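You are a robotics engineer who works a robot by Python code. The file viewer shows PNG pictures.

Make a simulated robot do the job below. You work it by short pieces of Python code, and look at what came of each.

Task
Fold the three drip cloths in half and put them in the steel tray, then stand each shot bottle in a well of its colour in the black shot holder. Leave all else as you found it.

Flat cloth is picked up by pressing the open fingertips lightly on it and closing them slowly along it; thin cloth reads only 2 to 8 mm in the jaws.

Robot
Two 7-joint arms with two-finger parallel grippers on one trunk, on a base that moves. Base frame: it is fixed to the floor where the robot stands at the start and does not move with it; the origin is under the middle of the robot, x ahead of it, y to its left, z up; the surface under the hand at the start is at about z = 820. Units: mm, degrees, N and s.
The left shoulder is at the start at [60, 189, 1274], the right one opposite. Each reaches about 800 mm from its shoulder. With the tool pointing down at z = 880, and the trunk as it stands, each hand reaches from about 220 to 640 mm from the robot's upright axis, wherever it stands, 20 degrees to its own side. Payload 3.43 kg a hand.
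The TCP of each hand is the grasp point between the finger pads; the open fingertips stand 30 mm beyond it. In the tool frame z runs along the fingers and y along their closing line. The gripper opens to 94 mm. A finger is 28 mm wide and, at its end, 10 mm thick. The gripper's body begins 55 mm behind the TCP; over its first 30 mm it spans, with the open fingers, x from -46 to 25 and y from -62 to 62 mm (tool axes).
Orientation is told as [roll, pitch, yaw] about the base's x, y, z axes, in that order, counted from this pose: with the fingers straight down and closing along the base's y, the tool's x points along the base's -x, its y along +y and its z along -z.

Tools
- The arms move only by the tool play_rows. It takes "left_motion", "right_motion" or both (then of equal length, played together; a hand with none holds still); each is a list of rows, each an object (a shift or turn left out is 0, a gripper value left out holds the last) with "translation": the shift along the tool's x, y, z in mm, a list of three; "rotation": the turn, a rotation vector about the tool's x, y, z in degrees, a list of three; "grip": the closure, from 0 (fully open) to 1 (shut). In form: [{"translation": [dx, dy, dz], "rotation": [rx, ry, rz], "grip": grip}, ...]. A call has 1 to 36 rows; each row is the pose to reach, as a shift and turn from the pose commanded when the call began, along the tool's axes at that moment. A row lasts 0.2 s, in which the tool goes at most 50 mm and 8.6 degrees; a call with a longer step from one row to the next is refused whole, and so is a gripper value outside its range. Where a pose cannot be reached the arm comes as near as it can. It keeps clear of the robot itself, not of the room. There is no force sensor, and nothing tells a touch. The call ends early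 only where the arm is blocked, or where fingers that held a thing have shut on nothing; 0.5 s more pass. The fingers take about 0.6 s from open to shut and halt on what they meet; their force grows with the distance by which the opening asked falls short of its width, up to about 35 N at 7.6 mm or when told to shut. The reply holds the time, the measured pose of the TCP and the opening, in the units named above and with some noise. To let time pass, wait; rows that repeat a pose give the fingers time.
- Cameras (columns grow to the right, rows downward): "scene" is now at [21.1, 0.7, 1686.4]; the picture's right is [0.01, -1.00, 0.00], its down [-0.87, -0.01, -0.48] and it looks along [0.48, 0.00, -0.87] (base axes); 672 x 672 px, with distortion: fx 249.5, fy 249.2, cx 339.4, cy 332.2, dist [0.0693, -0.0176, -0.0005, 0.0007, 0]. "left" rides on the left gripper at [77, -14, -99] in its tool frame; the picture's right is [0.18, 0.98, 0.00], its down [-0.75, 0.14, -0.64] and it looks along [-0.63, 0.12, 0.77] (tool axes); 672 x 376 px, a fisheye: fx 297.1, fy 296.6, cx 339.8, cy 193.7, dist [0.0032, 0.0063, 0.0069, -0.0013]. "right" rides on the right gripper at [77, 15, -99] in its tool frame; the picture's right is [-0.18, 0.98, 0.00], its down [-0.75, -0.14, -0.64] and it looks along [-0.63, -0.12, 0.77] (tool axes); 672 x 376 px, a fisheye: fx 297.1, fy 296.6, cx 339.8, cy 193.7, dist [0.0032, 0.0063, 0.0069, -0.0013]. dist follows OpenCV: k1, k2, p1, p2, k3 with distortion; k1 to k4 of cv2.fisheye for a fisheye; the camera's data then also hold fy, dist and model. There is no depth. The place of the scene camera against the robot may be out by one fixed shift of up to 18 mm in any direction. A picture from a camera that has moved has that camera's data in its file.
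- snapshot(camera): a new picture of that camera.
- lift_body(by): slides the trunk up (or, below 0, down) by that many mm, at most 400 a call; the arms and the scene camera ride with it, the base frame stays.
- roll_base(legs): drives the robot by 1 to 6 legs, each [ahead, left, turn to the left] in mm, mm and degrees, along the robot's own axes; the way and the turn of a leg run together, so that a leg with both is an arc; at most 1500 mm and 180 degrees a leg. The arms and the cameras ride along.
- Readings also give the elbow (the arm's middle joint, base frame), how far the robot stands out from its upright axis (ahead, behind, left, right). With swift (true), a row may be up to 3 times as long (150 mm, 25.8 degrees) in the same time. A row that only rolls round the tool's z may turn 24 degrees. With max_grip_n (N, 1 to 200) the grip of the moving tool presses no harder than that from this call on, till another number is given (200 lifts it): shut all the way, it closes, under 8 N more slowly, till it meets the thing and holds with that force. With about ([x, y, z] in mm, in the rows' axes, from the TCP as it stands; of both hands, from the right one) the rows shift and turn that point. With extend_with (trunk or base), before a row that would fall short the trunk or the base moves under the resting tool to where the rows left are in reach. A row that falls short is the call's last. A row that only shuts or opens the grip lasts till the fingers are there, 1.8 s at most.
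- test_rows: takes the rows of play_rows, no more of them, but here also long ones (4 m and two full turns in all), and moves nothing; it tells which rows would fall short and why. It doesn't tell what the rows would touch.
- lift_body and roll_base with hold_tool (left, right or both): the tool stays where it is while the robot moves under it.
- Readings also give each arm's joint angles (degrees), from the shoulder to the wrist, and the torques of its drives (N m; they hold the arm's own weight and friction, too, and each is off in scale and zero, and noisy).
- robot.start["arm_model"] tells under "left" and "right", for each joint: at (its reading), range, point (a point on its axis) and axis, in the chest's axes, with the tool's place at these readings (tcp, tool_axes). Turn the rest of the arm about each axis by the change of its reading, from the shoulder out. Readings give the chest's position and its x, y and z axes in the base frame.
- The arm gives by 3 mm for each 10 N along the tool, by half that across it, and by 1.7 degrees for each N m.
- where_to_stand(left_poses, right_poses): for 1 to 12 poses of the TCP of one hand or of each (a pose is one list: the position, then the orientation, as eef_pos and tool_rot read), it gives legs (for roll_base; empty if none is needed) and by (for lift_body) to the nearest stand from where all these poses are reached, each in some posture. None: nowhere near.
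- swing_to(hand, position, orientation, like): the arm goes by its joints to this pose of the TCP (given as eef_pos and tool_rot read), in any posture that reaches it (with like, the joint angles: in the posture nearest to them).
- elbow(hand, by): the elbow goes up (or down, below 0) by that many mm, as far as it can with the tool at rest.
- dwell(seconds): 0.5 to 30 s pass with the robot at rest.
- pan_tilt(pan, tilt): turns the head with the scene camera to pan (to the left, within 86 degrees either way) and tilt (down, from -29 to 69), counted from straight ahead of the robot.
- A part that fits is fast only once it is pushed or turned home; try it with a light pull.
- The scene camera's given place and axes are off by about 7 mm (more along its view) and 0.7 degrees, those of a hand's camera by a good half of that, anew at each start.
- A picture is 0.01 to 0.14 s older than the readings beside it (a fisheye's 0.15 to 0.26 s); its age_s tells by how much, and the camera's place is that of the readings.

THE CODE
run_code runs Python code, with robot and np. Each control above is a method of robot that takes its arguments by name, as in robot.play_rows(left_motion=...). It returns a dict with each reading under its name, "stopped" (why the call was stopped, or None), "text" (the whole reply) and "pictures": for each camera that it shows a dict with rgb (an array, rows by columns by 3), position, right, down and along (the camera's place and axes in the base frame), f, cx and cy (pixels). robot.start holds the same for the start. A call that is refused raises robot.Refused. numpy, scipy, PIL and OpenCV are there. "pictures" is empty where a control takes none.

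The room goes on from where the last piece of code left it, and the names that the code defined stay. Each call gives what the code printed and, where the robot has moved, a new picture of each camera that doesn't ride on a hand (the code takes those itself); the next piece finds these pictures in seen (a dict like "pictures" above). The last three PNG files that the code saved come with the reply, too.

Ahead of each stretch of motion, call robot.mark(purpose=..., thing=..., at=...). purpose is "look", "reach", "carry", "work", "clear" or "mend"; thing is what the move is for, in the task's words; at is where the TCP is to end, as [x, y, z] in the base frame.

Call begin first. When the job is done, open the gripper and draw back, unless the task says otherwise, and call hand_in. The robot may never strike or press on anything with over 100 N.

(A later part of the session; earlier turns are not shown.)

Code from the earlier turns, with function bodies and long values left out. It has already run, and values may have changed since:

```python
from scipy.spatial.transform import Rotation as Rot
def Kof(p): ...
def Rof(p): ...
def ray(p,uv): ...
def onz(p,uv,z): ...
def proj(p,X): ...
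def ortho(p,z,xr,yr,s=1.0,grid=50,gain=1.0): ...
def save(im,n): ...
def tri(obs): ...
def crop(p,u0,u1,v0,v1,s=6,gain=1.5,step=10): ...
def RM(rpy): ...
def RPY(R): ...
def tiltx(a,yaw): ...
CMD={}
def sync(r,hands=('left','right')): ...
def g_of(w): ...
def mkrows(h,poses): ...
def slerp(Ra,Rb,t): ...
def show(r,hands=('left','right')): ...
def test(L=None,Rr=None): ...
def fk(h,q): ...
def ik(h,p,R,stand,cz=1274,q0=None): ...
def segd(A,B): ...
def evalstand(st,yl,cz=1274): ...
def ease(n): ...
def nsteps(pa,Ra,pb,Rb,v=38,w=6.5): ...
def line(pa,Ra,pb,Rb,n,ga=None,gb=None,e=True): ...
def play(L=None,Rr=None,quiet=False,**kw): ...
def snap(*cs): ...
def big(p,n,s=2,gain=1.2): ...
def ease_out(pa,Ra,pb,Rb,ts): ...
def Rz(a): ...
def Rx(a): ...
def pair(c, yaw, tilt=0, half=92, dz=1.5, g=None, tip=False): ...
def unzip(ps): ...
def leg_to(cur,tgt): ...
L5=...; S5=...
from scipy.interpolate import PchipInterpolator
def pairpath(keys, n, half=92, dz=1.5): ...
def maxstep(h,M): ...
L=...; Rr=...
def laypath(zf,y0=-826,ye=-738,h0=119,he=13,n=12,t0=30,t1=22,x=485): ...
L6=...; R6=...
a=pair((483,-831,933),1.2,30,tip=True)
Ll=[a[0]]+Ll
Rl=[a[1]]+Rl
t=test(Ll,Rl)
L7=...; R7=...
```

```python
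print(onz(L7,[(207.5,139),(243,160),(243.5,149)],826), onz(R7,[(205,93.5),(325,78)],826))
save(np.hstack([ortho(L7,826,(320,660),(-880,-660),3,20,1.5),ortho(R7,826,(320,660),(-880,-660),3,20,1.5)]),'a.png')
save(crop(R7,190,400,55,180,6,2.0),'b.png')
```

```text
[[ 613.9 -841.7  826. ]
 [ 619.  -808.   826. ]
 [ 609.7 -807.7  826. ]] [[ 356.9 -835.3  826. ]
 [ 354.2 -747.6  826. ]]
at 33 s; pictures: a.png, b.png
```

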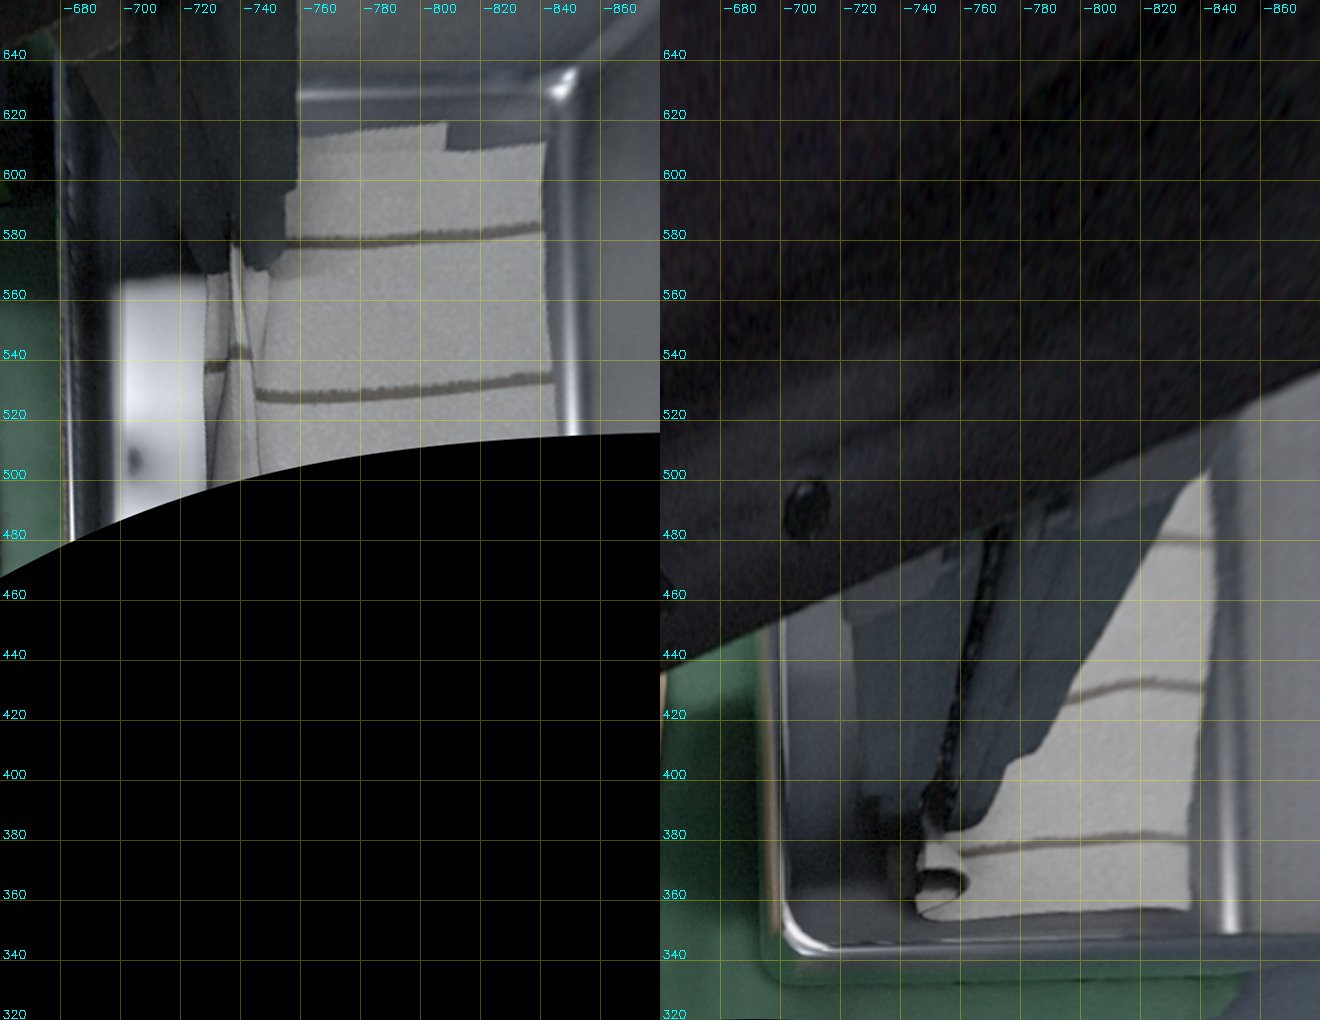

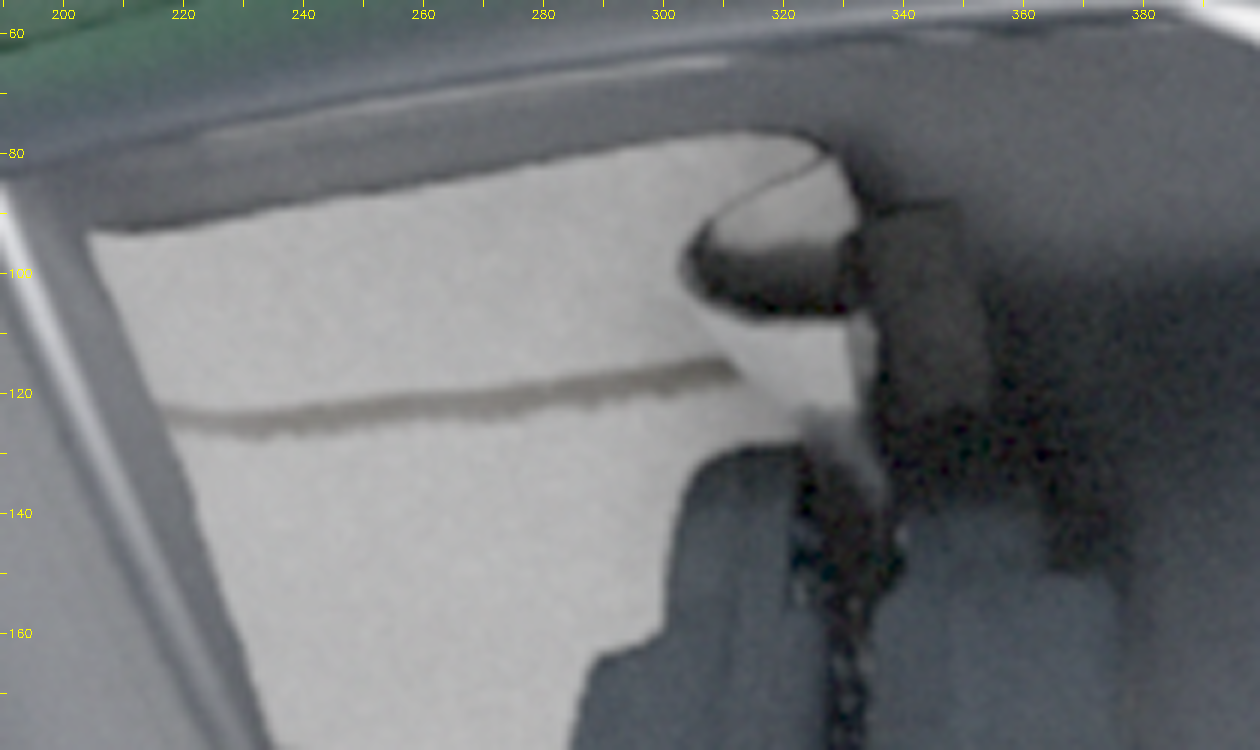

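```python
L,Rr=pairpath([(0,482,-741,836,1.2,22),(1,482,-722,839,1.2,13)],5)
robot.mark(purpose='work',thing='white drip cloth',at=[float(v) for v in L[-1][0]])
r=play(L,Rr)
L8,R8=snap('left','right')
big(L8,'l.png');big(R8,'r.png',gain=1.6)
save(np.hstack([ortho(L8,826,(320,660),(-880,-660),3,20,1.5),ortho(R8,826,(320,660),(-880,-660),3,20,1.5)]),'a.png')
```

```text
t 34.2 stopped None
left pos [574.9, -712.9, 869.9] cmd [ 573.8 -713.3  869.7] rot [-12.8, -0.1, 1.1] w 2.4
   q [-15.6, 73.1, 12.5, 67.9, 27.3, 18.9, 21.6] tq [-0.7, -17.88, -8.8, -3.44, -0.01, -0.18, 0.1]
right pos [390.1, -716.8, 866.7] cmd [ 389.9 -717.2  866.7] rot [-13.0, -0.1, 1.2] w 7.1
   q [-28.5, 44.9, 52.3, 76.5, -67.7, 14.1, 63.9] tq [-0.76, -10.85, -6.75, -1.32, 0.03, 0.25, 0.06]
chest [103.6, -467.0, 1273.8] base [104.6, -469.0, -30.3]
at 34 s; pictures: scene, l.png, r.png, a.png
```

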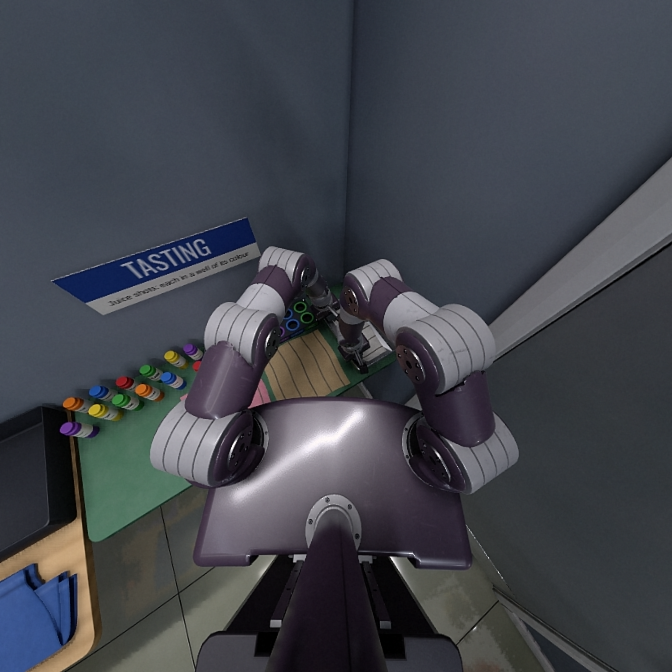

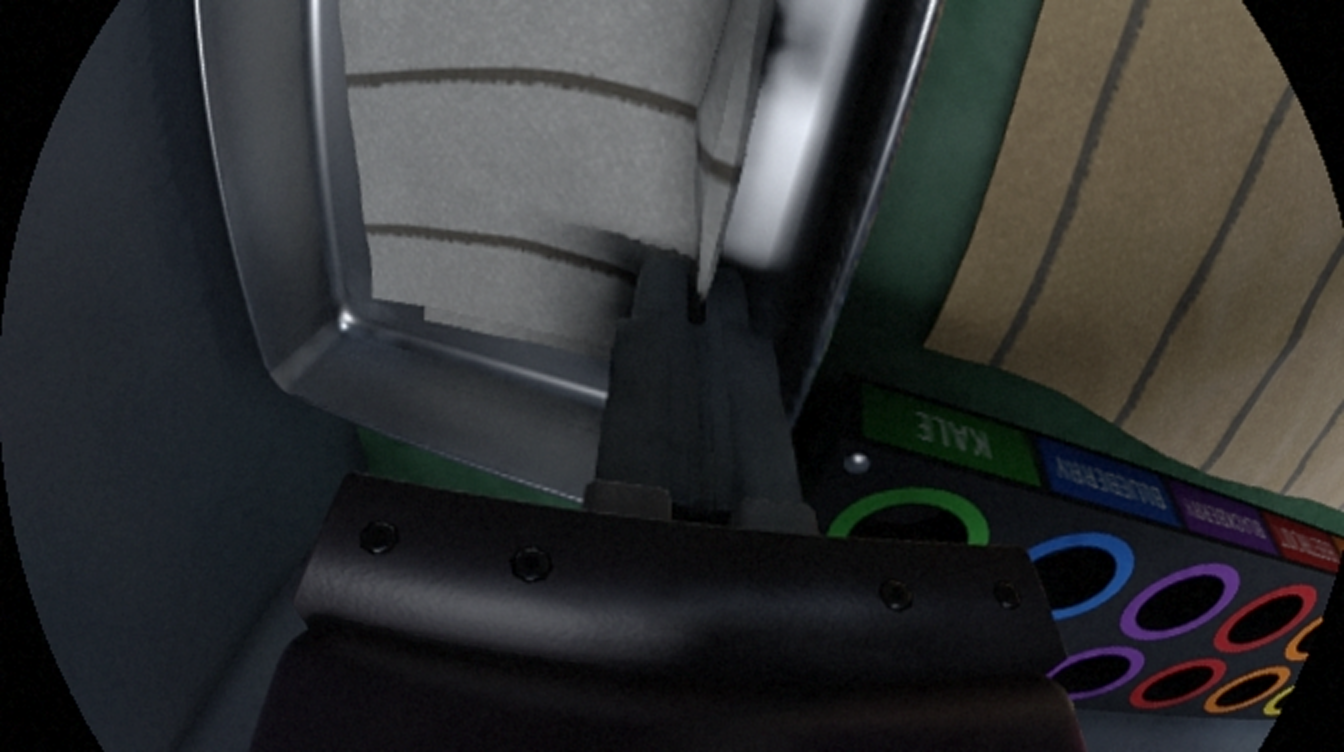

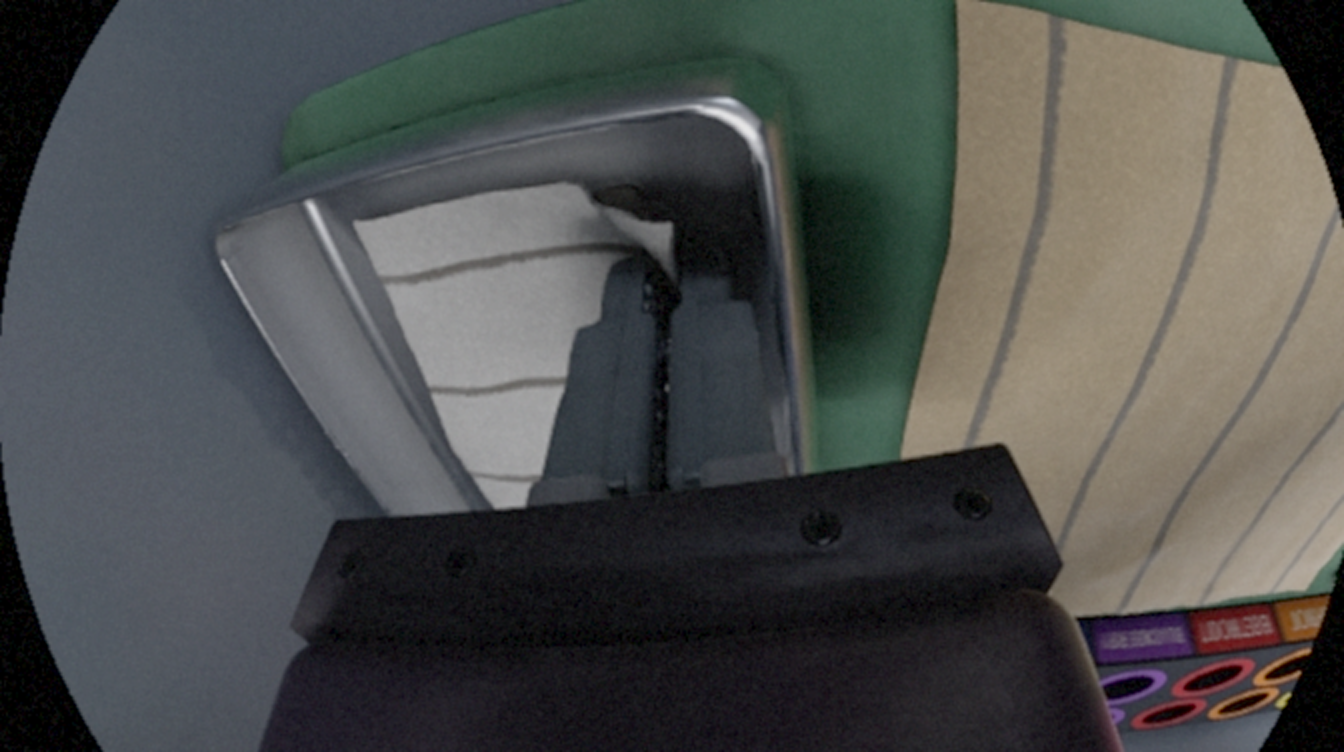

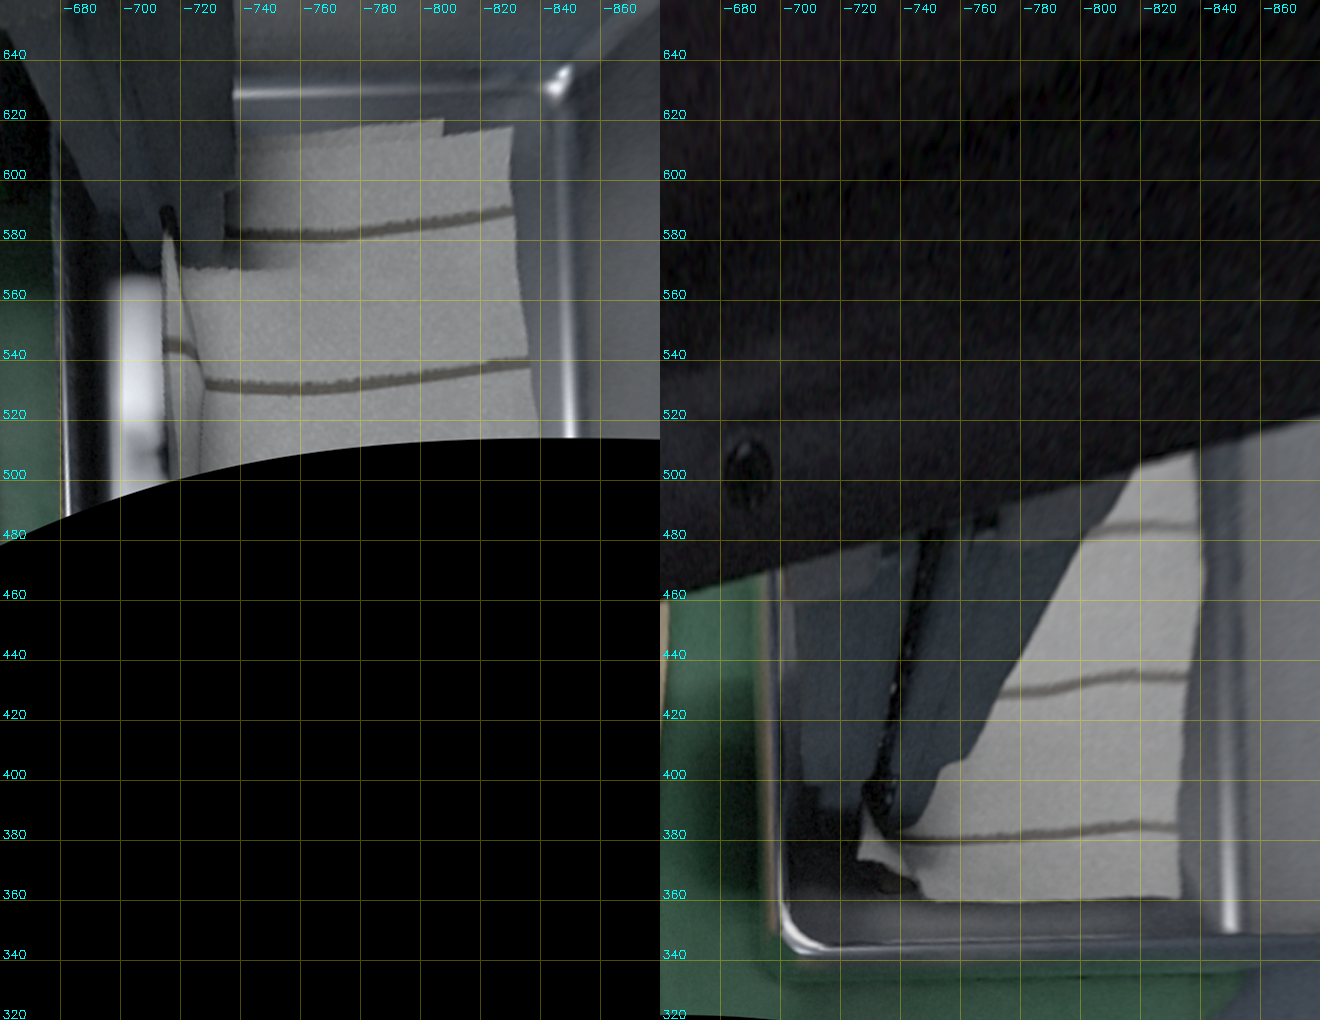

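```python
keys=[((482,-724,839),13,14),((482,-725,840),13,18),((482,-724,848),13,19),((482,-720,864),12,24),((480,-713,886),10,34),((476,-702,908),8,44),((472,-690,922),6,50)]
L,Rr=unzip([pair(c,1.2,t,g=g_of(w),tip=True) for c,t,w in keys])
robot.mark(purpose='clear',thing='white drip cloth',at=[float(v) for v in L[-1][0]])
r=play(L,Rr)
L9,R9,S9=snap('left','right','scene')
big(L9,'l.png');big(R9,'r.png',gain=1.4)
save(np.hstack([ortho(L9,826,(320,660),(-880,-660),3,20,1.5),ortho(R9,826,(320,660),(-880,-660),3,20,1.5)]),'a.png')
```

```text
t 36.0 stopped None
left pos [564.4, -684.4, 953.1] cmd [ 563.9 -684.9  953.3] rot [-6.1, 0.0, 1.2] w 50.3
   q [-16.0, 58.3, 11.4, 82.1, 10.1, 24.0, 38.5] tq [-0.66, -17.01, -8.61, -3.49, -0.06, 0.02, 0.09]
right pos [380.3, -688.7, 950.9] cmd [ 380.  -688.8  950.3] rot [-6.1, -0.1, 1.2] w 50.3
   q [-29.1, 38.1, 31.8, 104.5, -49.6, 8.0, 46.8] tq [-0.5, -10.67, -7.56, -1.37, 0.07, -0.01, -0.01]
chest [103.3, -466.7, 1273.8] base [104.6, -469.0, -30.3]
at 36 s; pictures: scene, l.png, r.png, a.png
```

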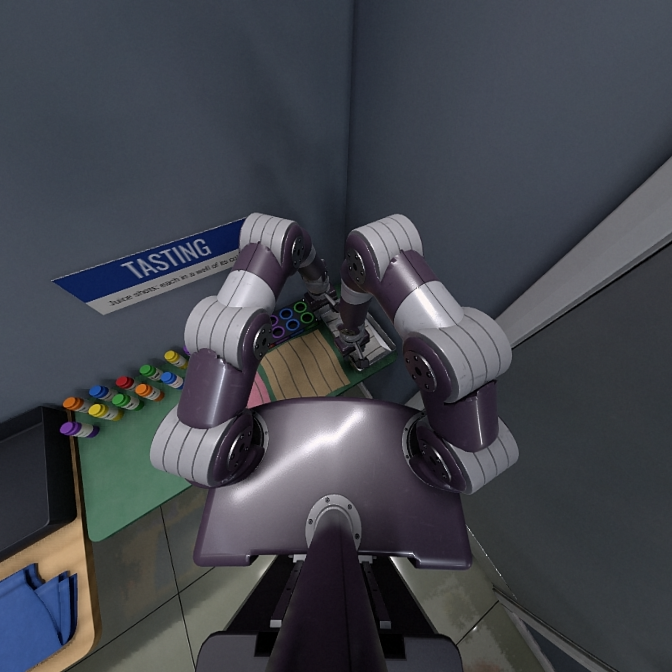

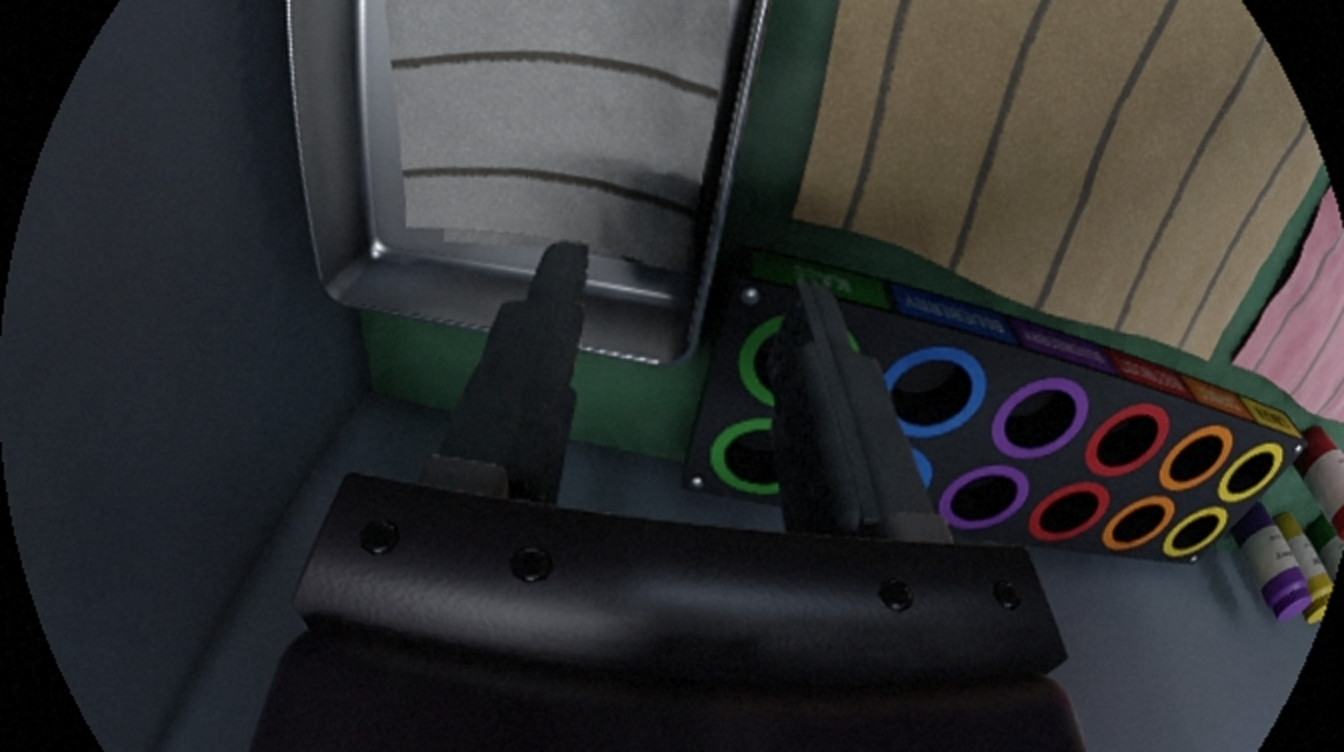

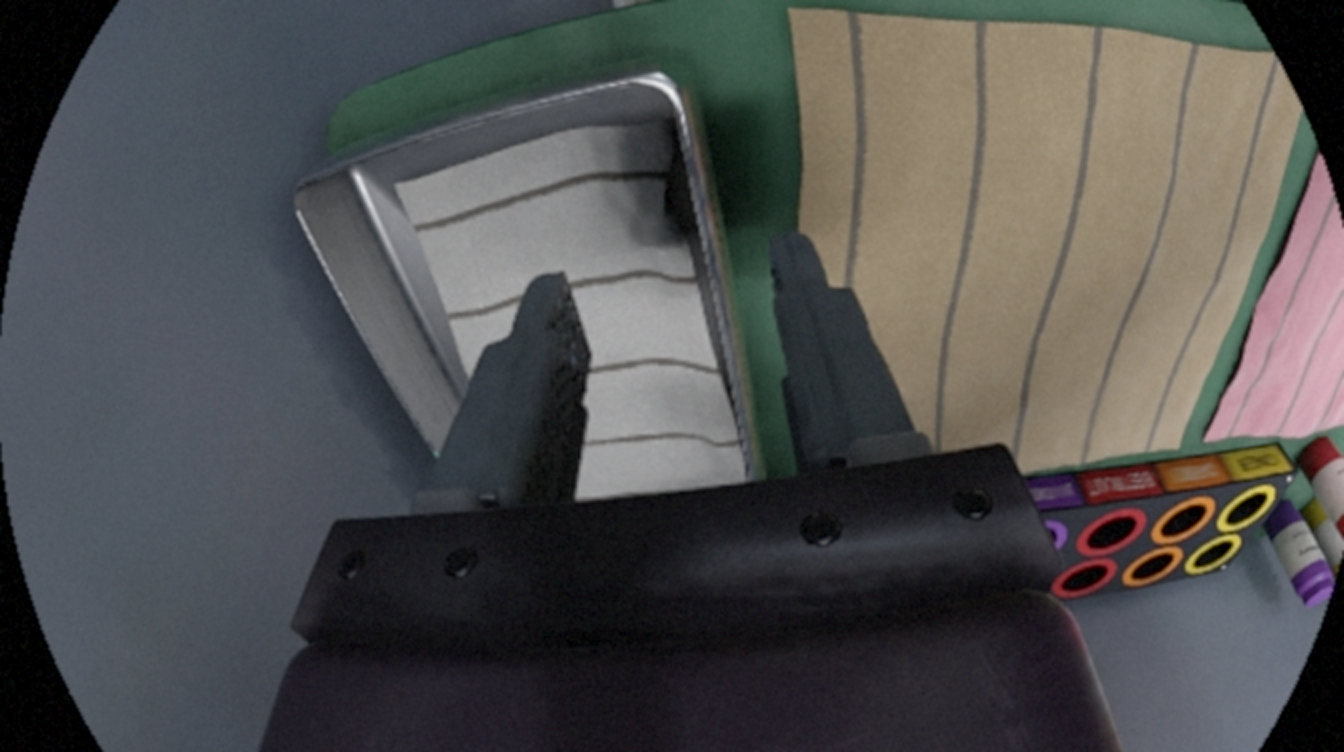

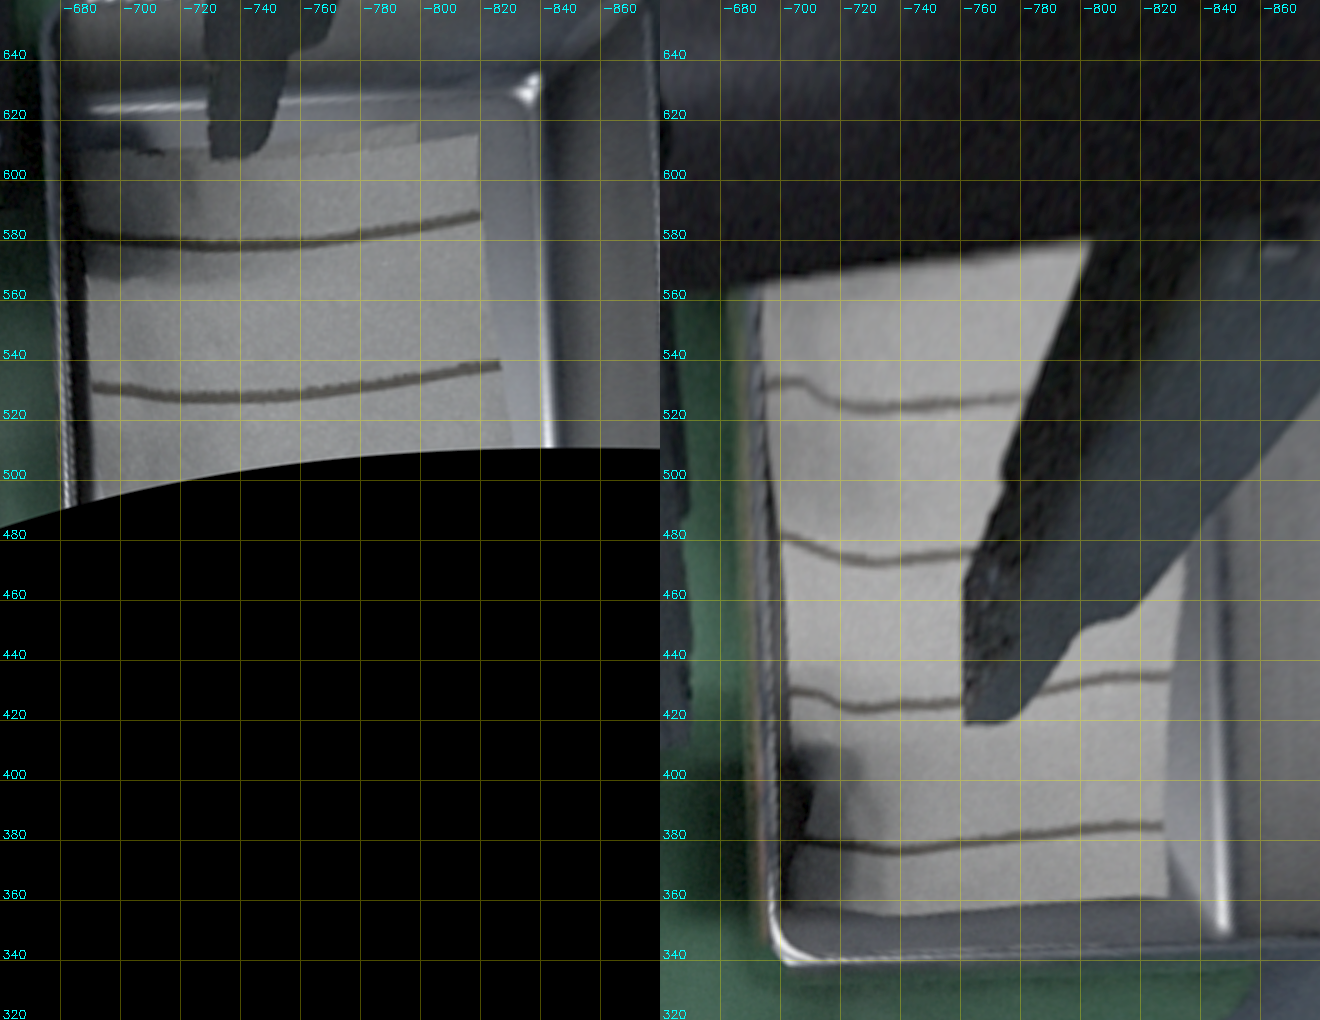

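```python
print('L8 beige corner',onz(L8,(462,174),822),'screw',onz(L8,(428,231.5),856),'traycorner',onz(L8,(173,160),826))
print('L9 beige corner',onz(L9,(396,108.5),822),'screw',onz(L9,(375.5,147.5),856),'traycorner',onz(L9,(188,124),826))
print('L5 beige corner',onz(L5,(326,73.5),822),'screw',onz(L5,(313,99.5),856),'traycorner',onz(L5,(176.5,100),826))
save(np.hstack([ortho(L9,822,(300,620),(-700,-370),2.2,20,1.3),ortho(R9,821,(300,620),(-700,-370),2.2,20,1.3)]),'a.png')
save(np.hstack([crop(S5,300,410,280,390,6,1.5),crop(S9,300,410,280,390,6,1.5)]),'b.png')
```

```text
L8 beige corner [ 578.4 -648.7  822. ] screw [ 598.9 -662.9  856. ] traycorner [ 632.7 -845.6  826. ]
L9 beige corner [ 574.2 -648.4  822. ] screw [ 596.7 -660.   856. ] traycorner [ 630.2 -836.7  826. ]
L5 beige corner [ 575.1 -650.5  822. ] screw [ 597.2 -660.2  856. ] traycorner [ 629.5 -842.7  826. ]
at 36 s; pictures: a.png, b.png
```

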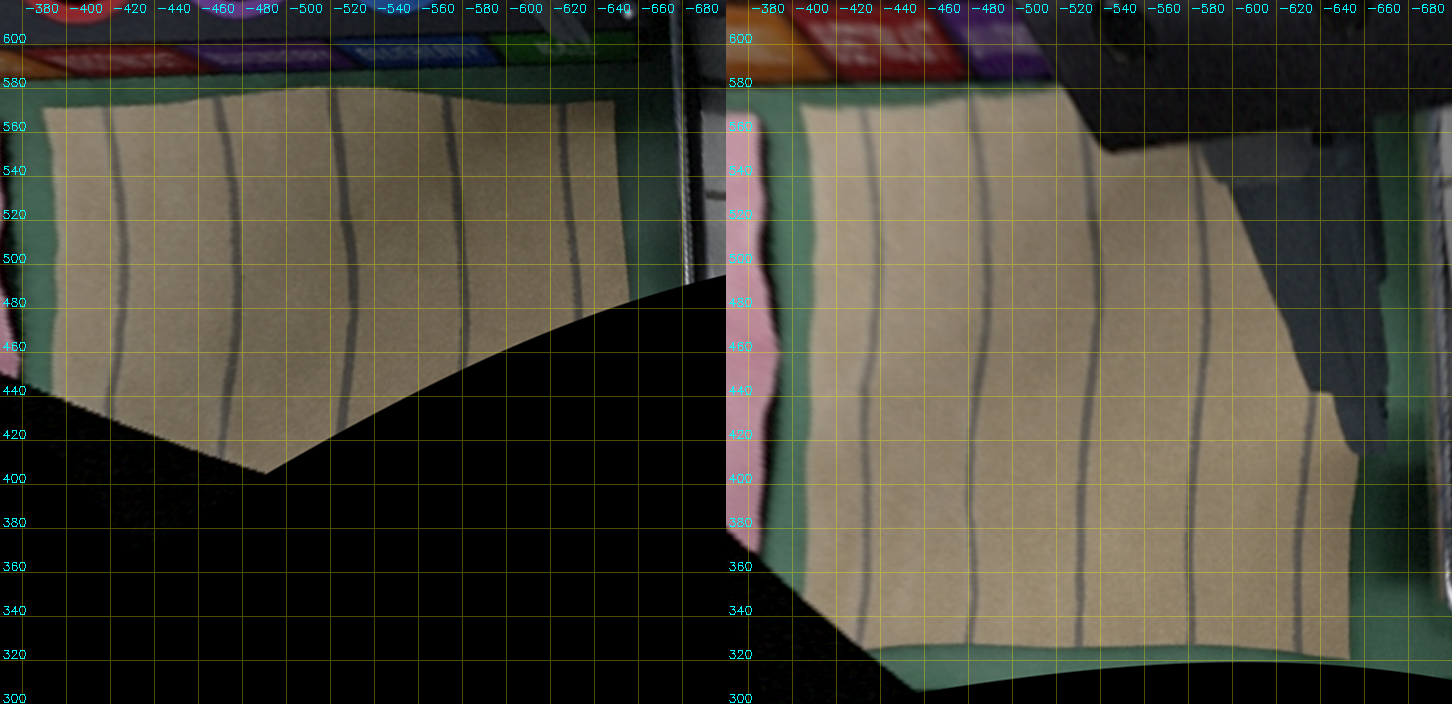

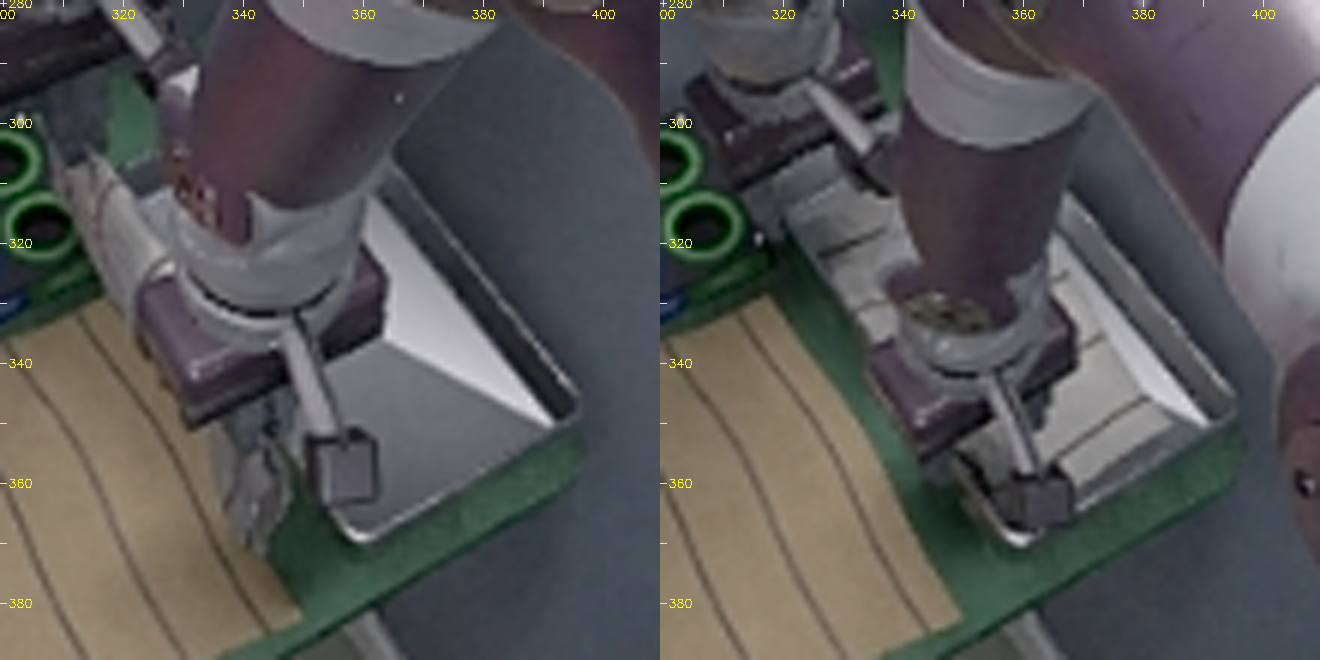

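```python
L,Rr=pairpath([(0,472,-690,922,1.2,6),(1,462,-610,905,2,1),(1.7,453,-540,865,2.4,0),(2.3,452,-530.5,830,2.4,0)],9)
e1=pair((452,-530.5,823),2.4,tip=True);e2=pair((452,-530.5,818.5),2.4,tip=True)
L=[(p,R,g_of(60)) for p,R,_ in L+[e1[0],e2[0]]];Rr=[(p,R,g_of(60)) for p,R,_ in Rr+[e1[1],e2[1]]]
print(maxstep('left',L),maxstep('right',Rr),L[-1][0],Rr[-1][0])
t=test(L,Rr)
if 'every row' in t['text']:
    robot.mark(purpose='reach',thing='beige drip cloth',at=[float(v) for v in L[-1][0]])
    r=play(L,Rr)
    La,Ra,Sa=snap('left','right','scene')
    big(La,'l.png');big(Ra,'r.png')
    zl=r['left_eef_pos'][2]-30;zr=r['right_eef_pos'][2]-30
    save(np.vstack([ortho(La,zl,(470,600),(-690,-370),4,10,1.3),ortho(Ra,zr,(300,430),(-690,-370),4,10,1.3)]),'a.png')
```

```text
(np.float64(39.6), np.float64(1.4)) (np.float64(38.9), np.float64(1.4)) [ 543.9 -526.6  850. ] [ 360.1 -534.4  847. ]
every row is in reach
t 38.4 stopped None
left pos [544.6, -525.6, 853.3] cmd [ 543.9 -526.6  850. ] rot [0.0, -0.2, 2.5] w 60.2
   q [-2.9, 62.1, 23.6, 90.8, -2.3, 3.4, 37.9] tq [-1.28, -11.32, -4.63, -1.56, 0.0, -0.21, 0.1]
right pos [359.7, -533.8, 849.9] cmd [ 360.1 -534.4  847. ] rot [-0.2, -0.1, 2.3] w 60.2
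   q [-53.0, 56.0, 35.2, 88.4, -31.2, 0.4, 51.6] tq [-0.69, -8.93, -4.49, 0.13, 0.03, 0.07, 0.05]
chest [101.9, -465.2, 1274.7] base [104.6, -469.0, -30.3]
at 38 s; pictures: scene, l.png, r.png, a.png
```

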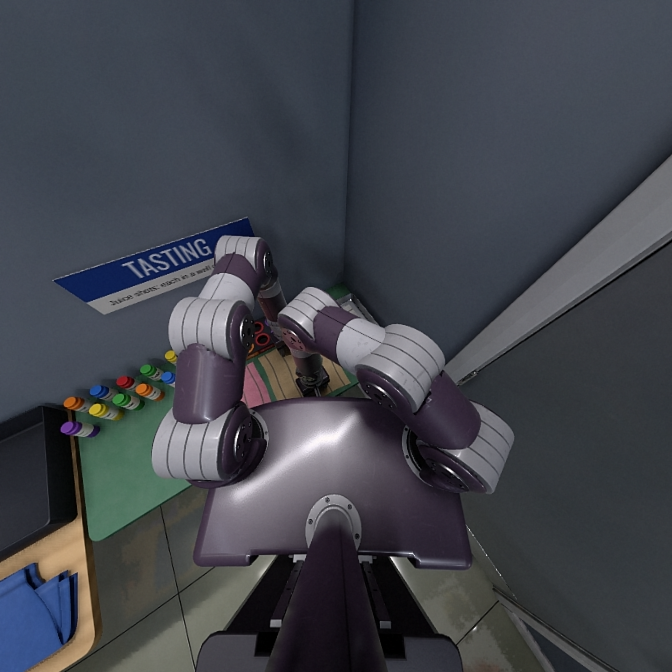

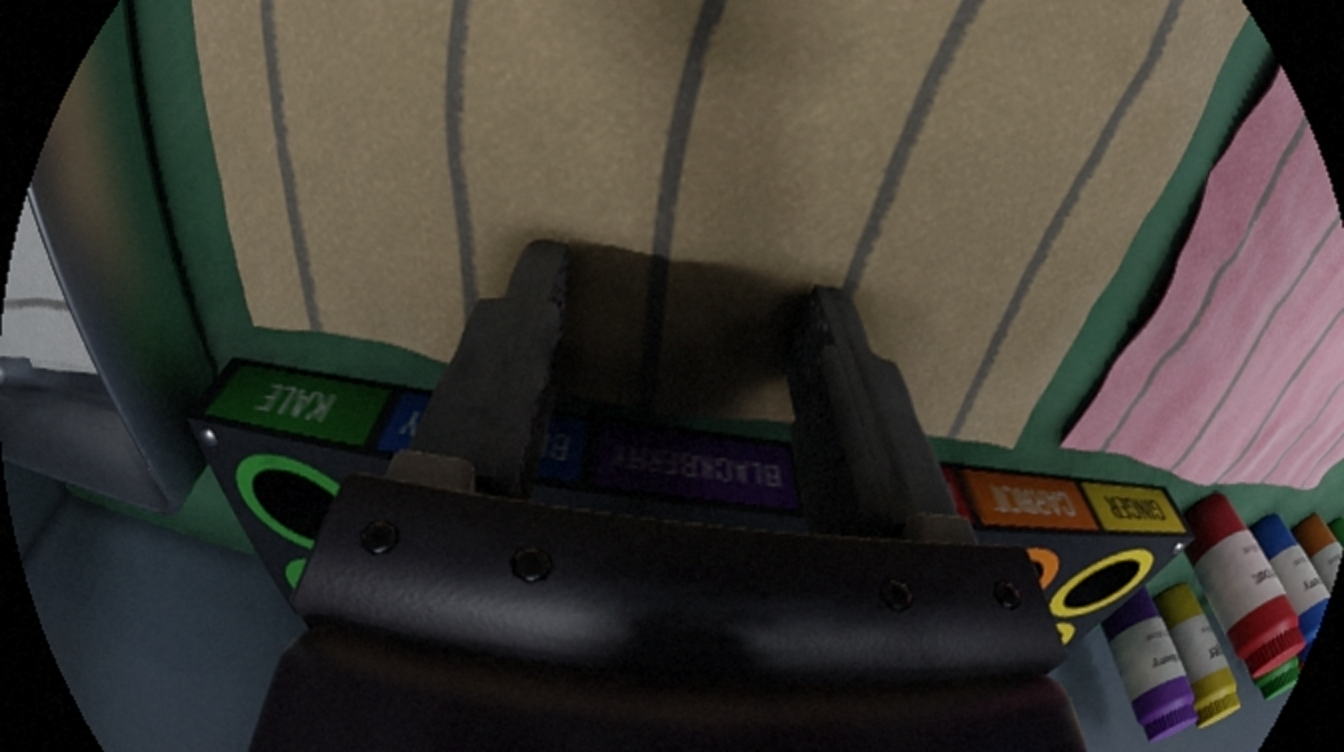

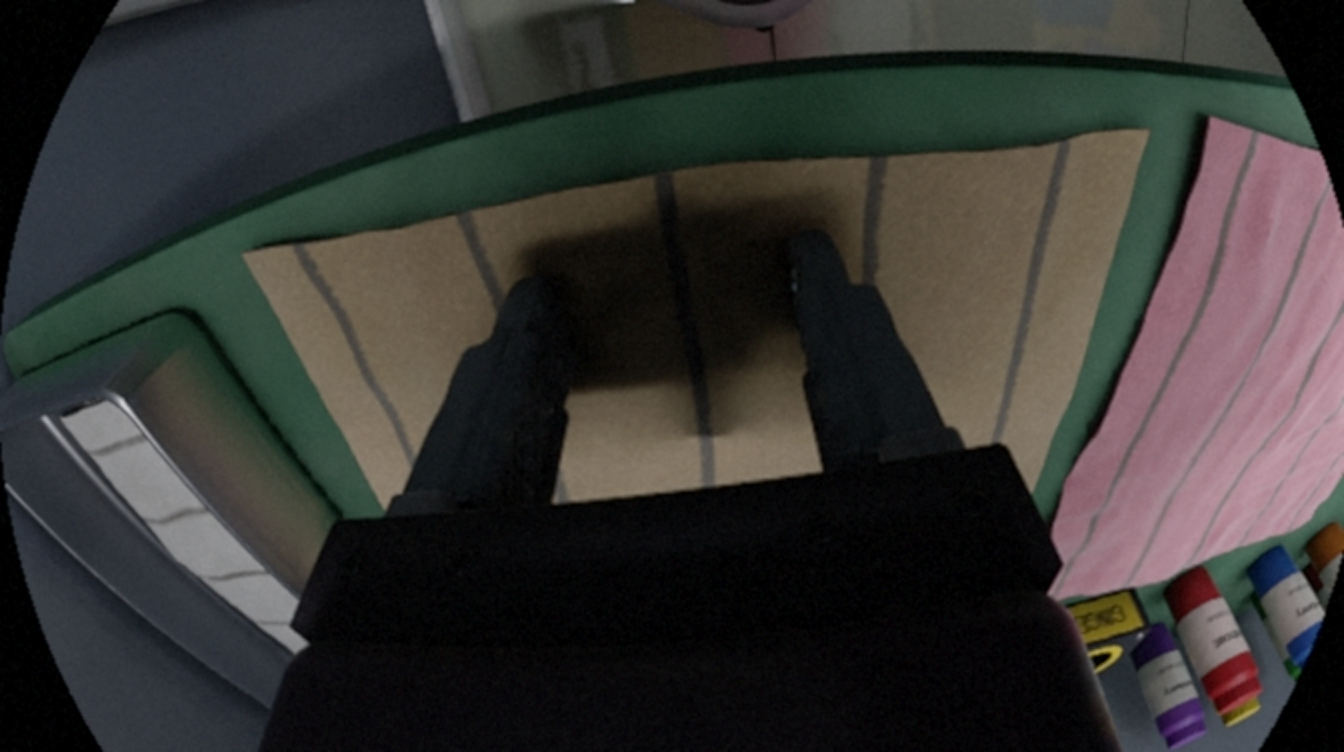

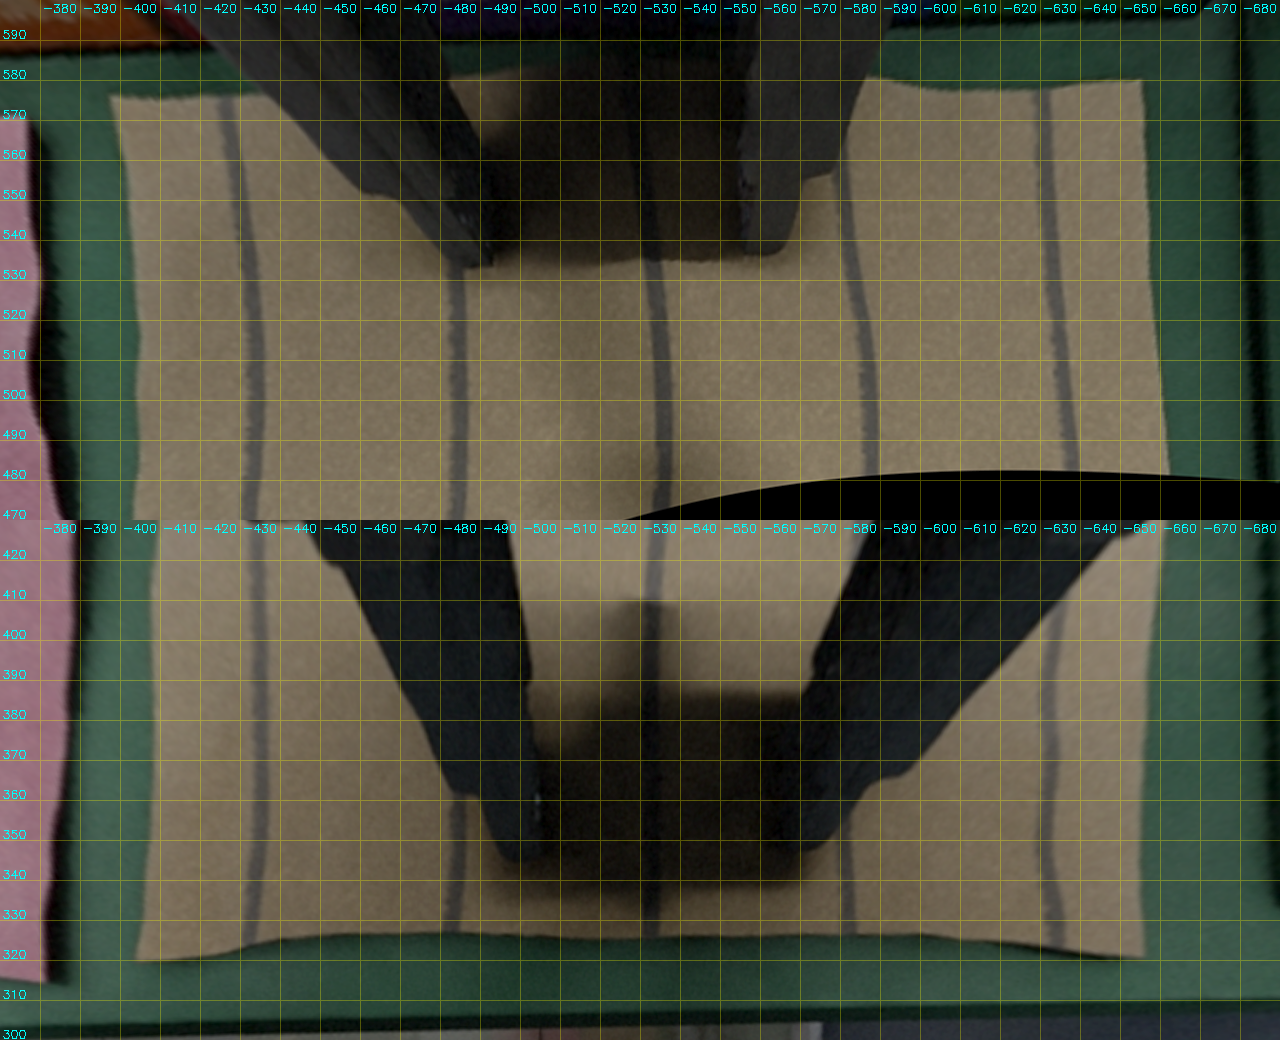

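```python
pl,Rl_=CMD['left'];pr,Rr_=CMD['right']
pn=pl+[0,-8,0]
robot.mark(purpose='reach',thing='beige drip cloth',at=[float(v) for v in pn])
r=play([(pl+[0,0,8],Rl_,None),(pl+[0,-4,9],Rl_,None),(pn+[0,0,7],Rl_,None),(pn,Rl_,None)])
robot.mark(purpose='work',thing='beige drip cloth',at=[float(v) for v in pn])
gs=list(np.linspace(g_of(60),1,9)[1:])
r=play([(pn,Rl_,g) for g in gs],[(pr,Rr_,g) for g in gs])
Lb,Rb=snap('left','right')
big(Lb,'l.png');big(Rb,'r.png')
zl=r['left_eef_pos'][2]-30;zr=r['right_eef_pos'][2]-30
save(np.vstack([ortho(Lb,zl,(470,600),(-690,-370),4,10,1.3),ortho(Rb,zr,(300,430),(-690,-370),4,10,1.3)]),'a.png')
```

```text
t 39.5 stopped None
left pos [544.4, -533.9, 852.9] cmd [ 543.9 -534.6  850. ] rot [0.0, -0.1, 2.4] w 60.2
   q [-3.9, 62.4, 23.1, 90.1, -0.8, 4.3, 37.5] tq [-0.07, -12.23, -5.0, -1.68, -0.08, -0.14, 0.11]
chest [102.0, -465.4, 1274.4] base [104.6, -469.0, -30.3]
t 47.2 stopped None
left pos [544.8, -534.3, 853.2] cmd [ 543.9 -534.6  850. ] rot [-0.1, 0.0, 2.5] w 6.5
   q [-3.8, 62.4, 23.0, 90.0, 1.1, 4.4, 35.5] tq [0.35, -13.49, -4.99, -1.3, -0.03, -0.1, 0.08]
right pos [359.9, -534.3, 849.8] cmd [ 360.1 -534.4  847. ] rot [-0.1, 0.1, 2.3] w 8.8
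   q [-52.9, 57.0, 33.1, 89.8, -31.1, 0.2, 51.4] tq [-1.33, -9.54, -5.44, -1.07, 0.04, -0.51, 0.09]
chest [102.0, -466.0, 1274.0] base [104.6, -469.0, -30.3]
at 47 s; pictures: scene, l.png, r.png, a.png
```

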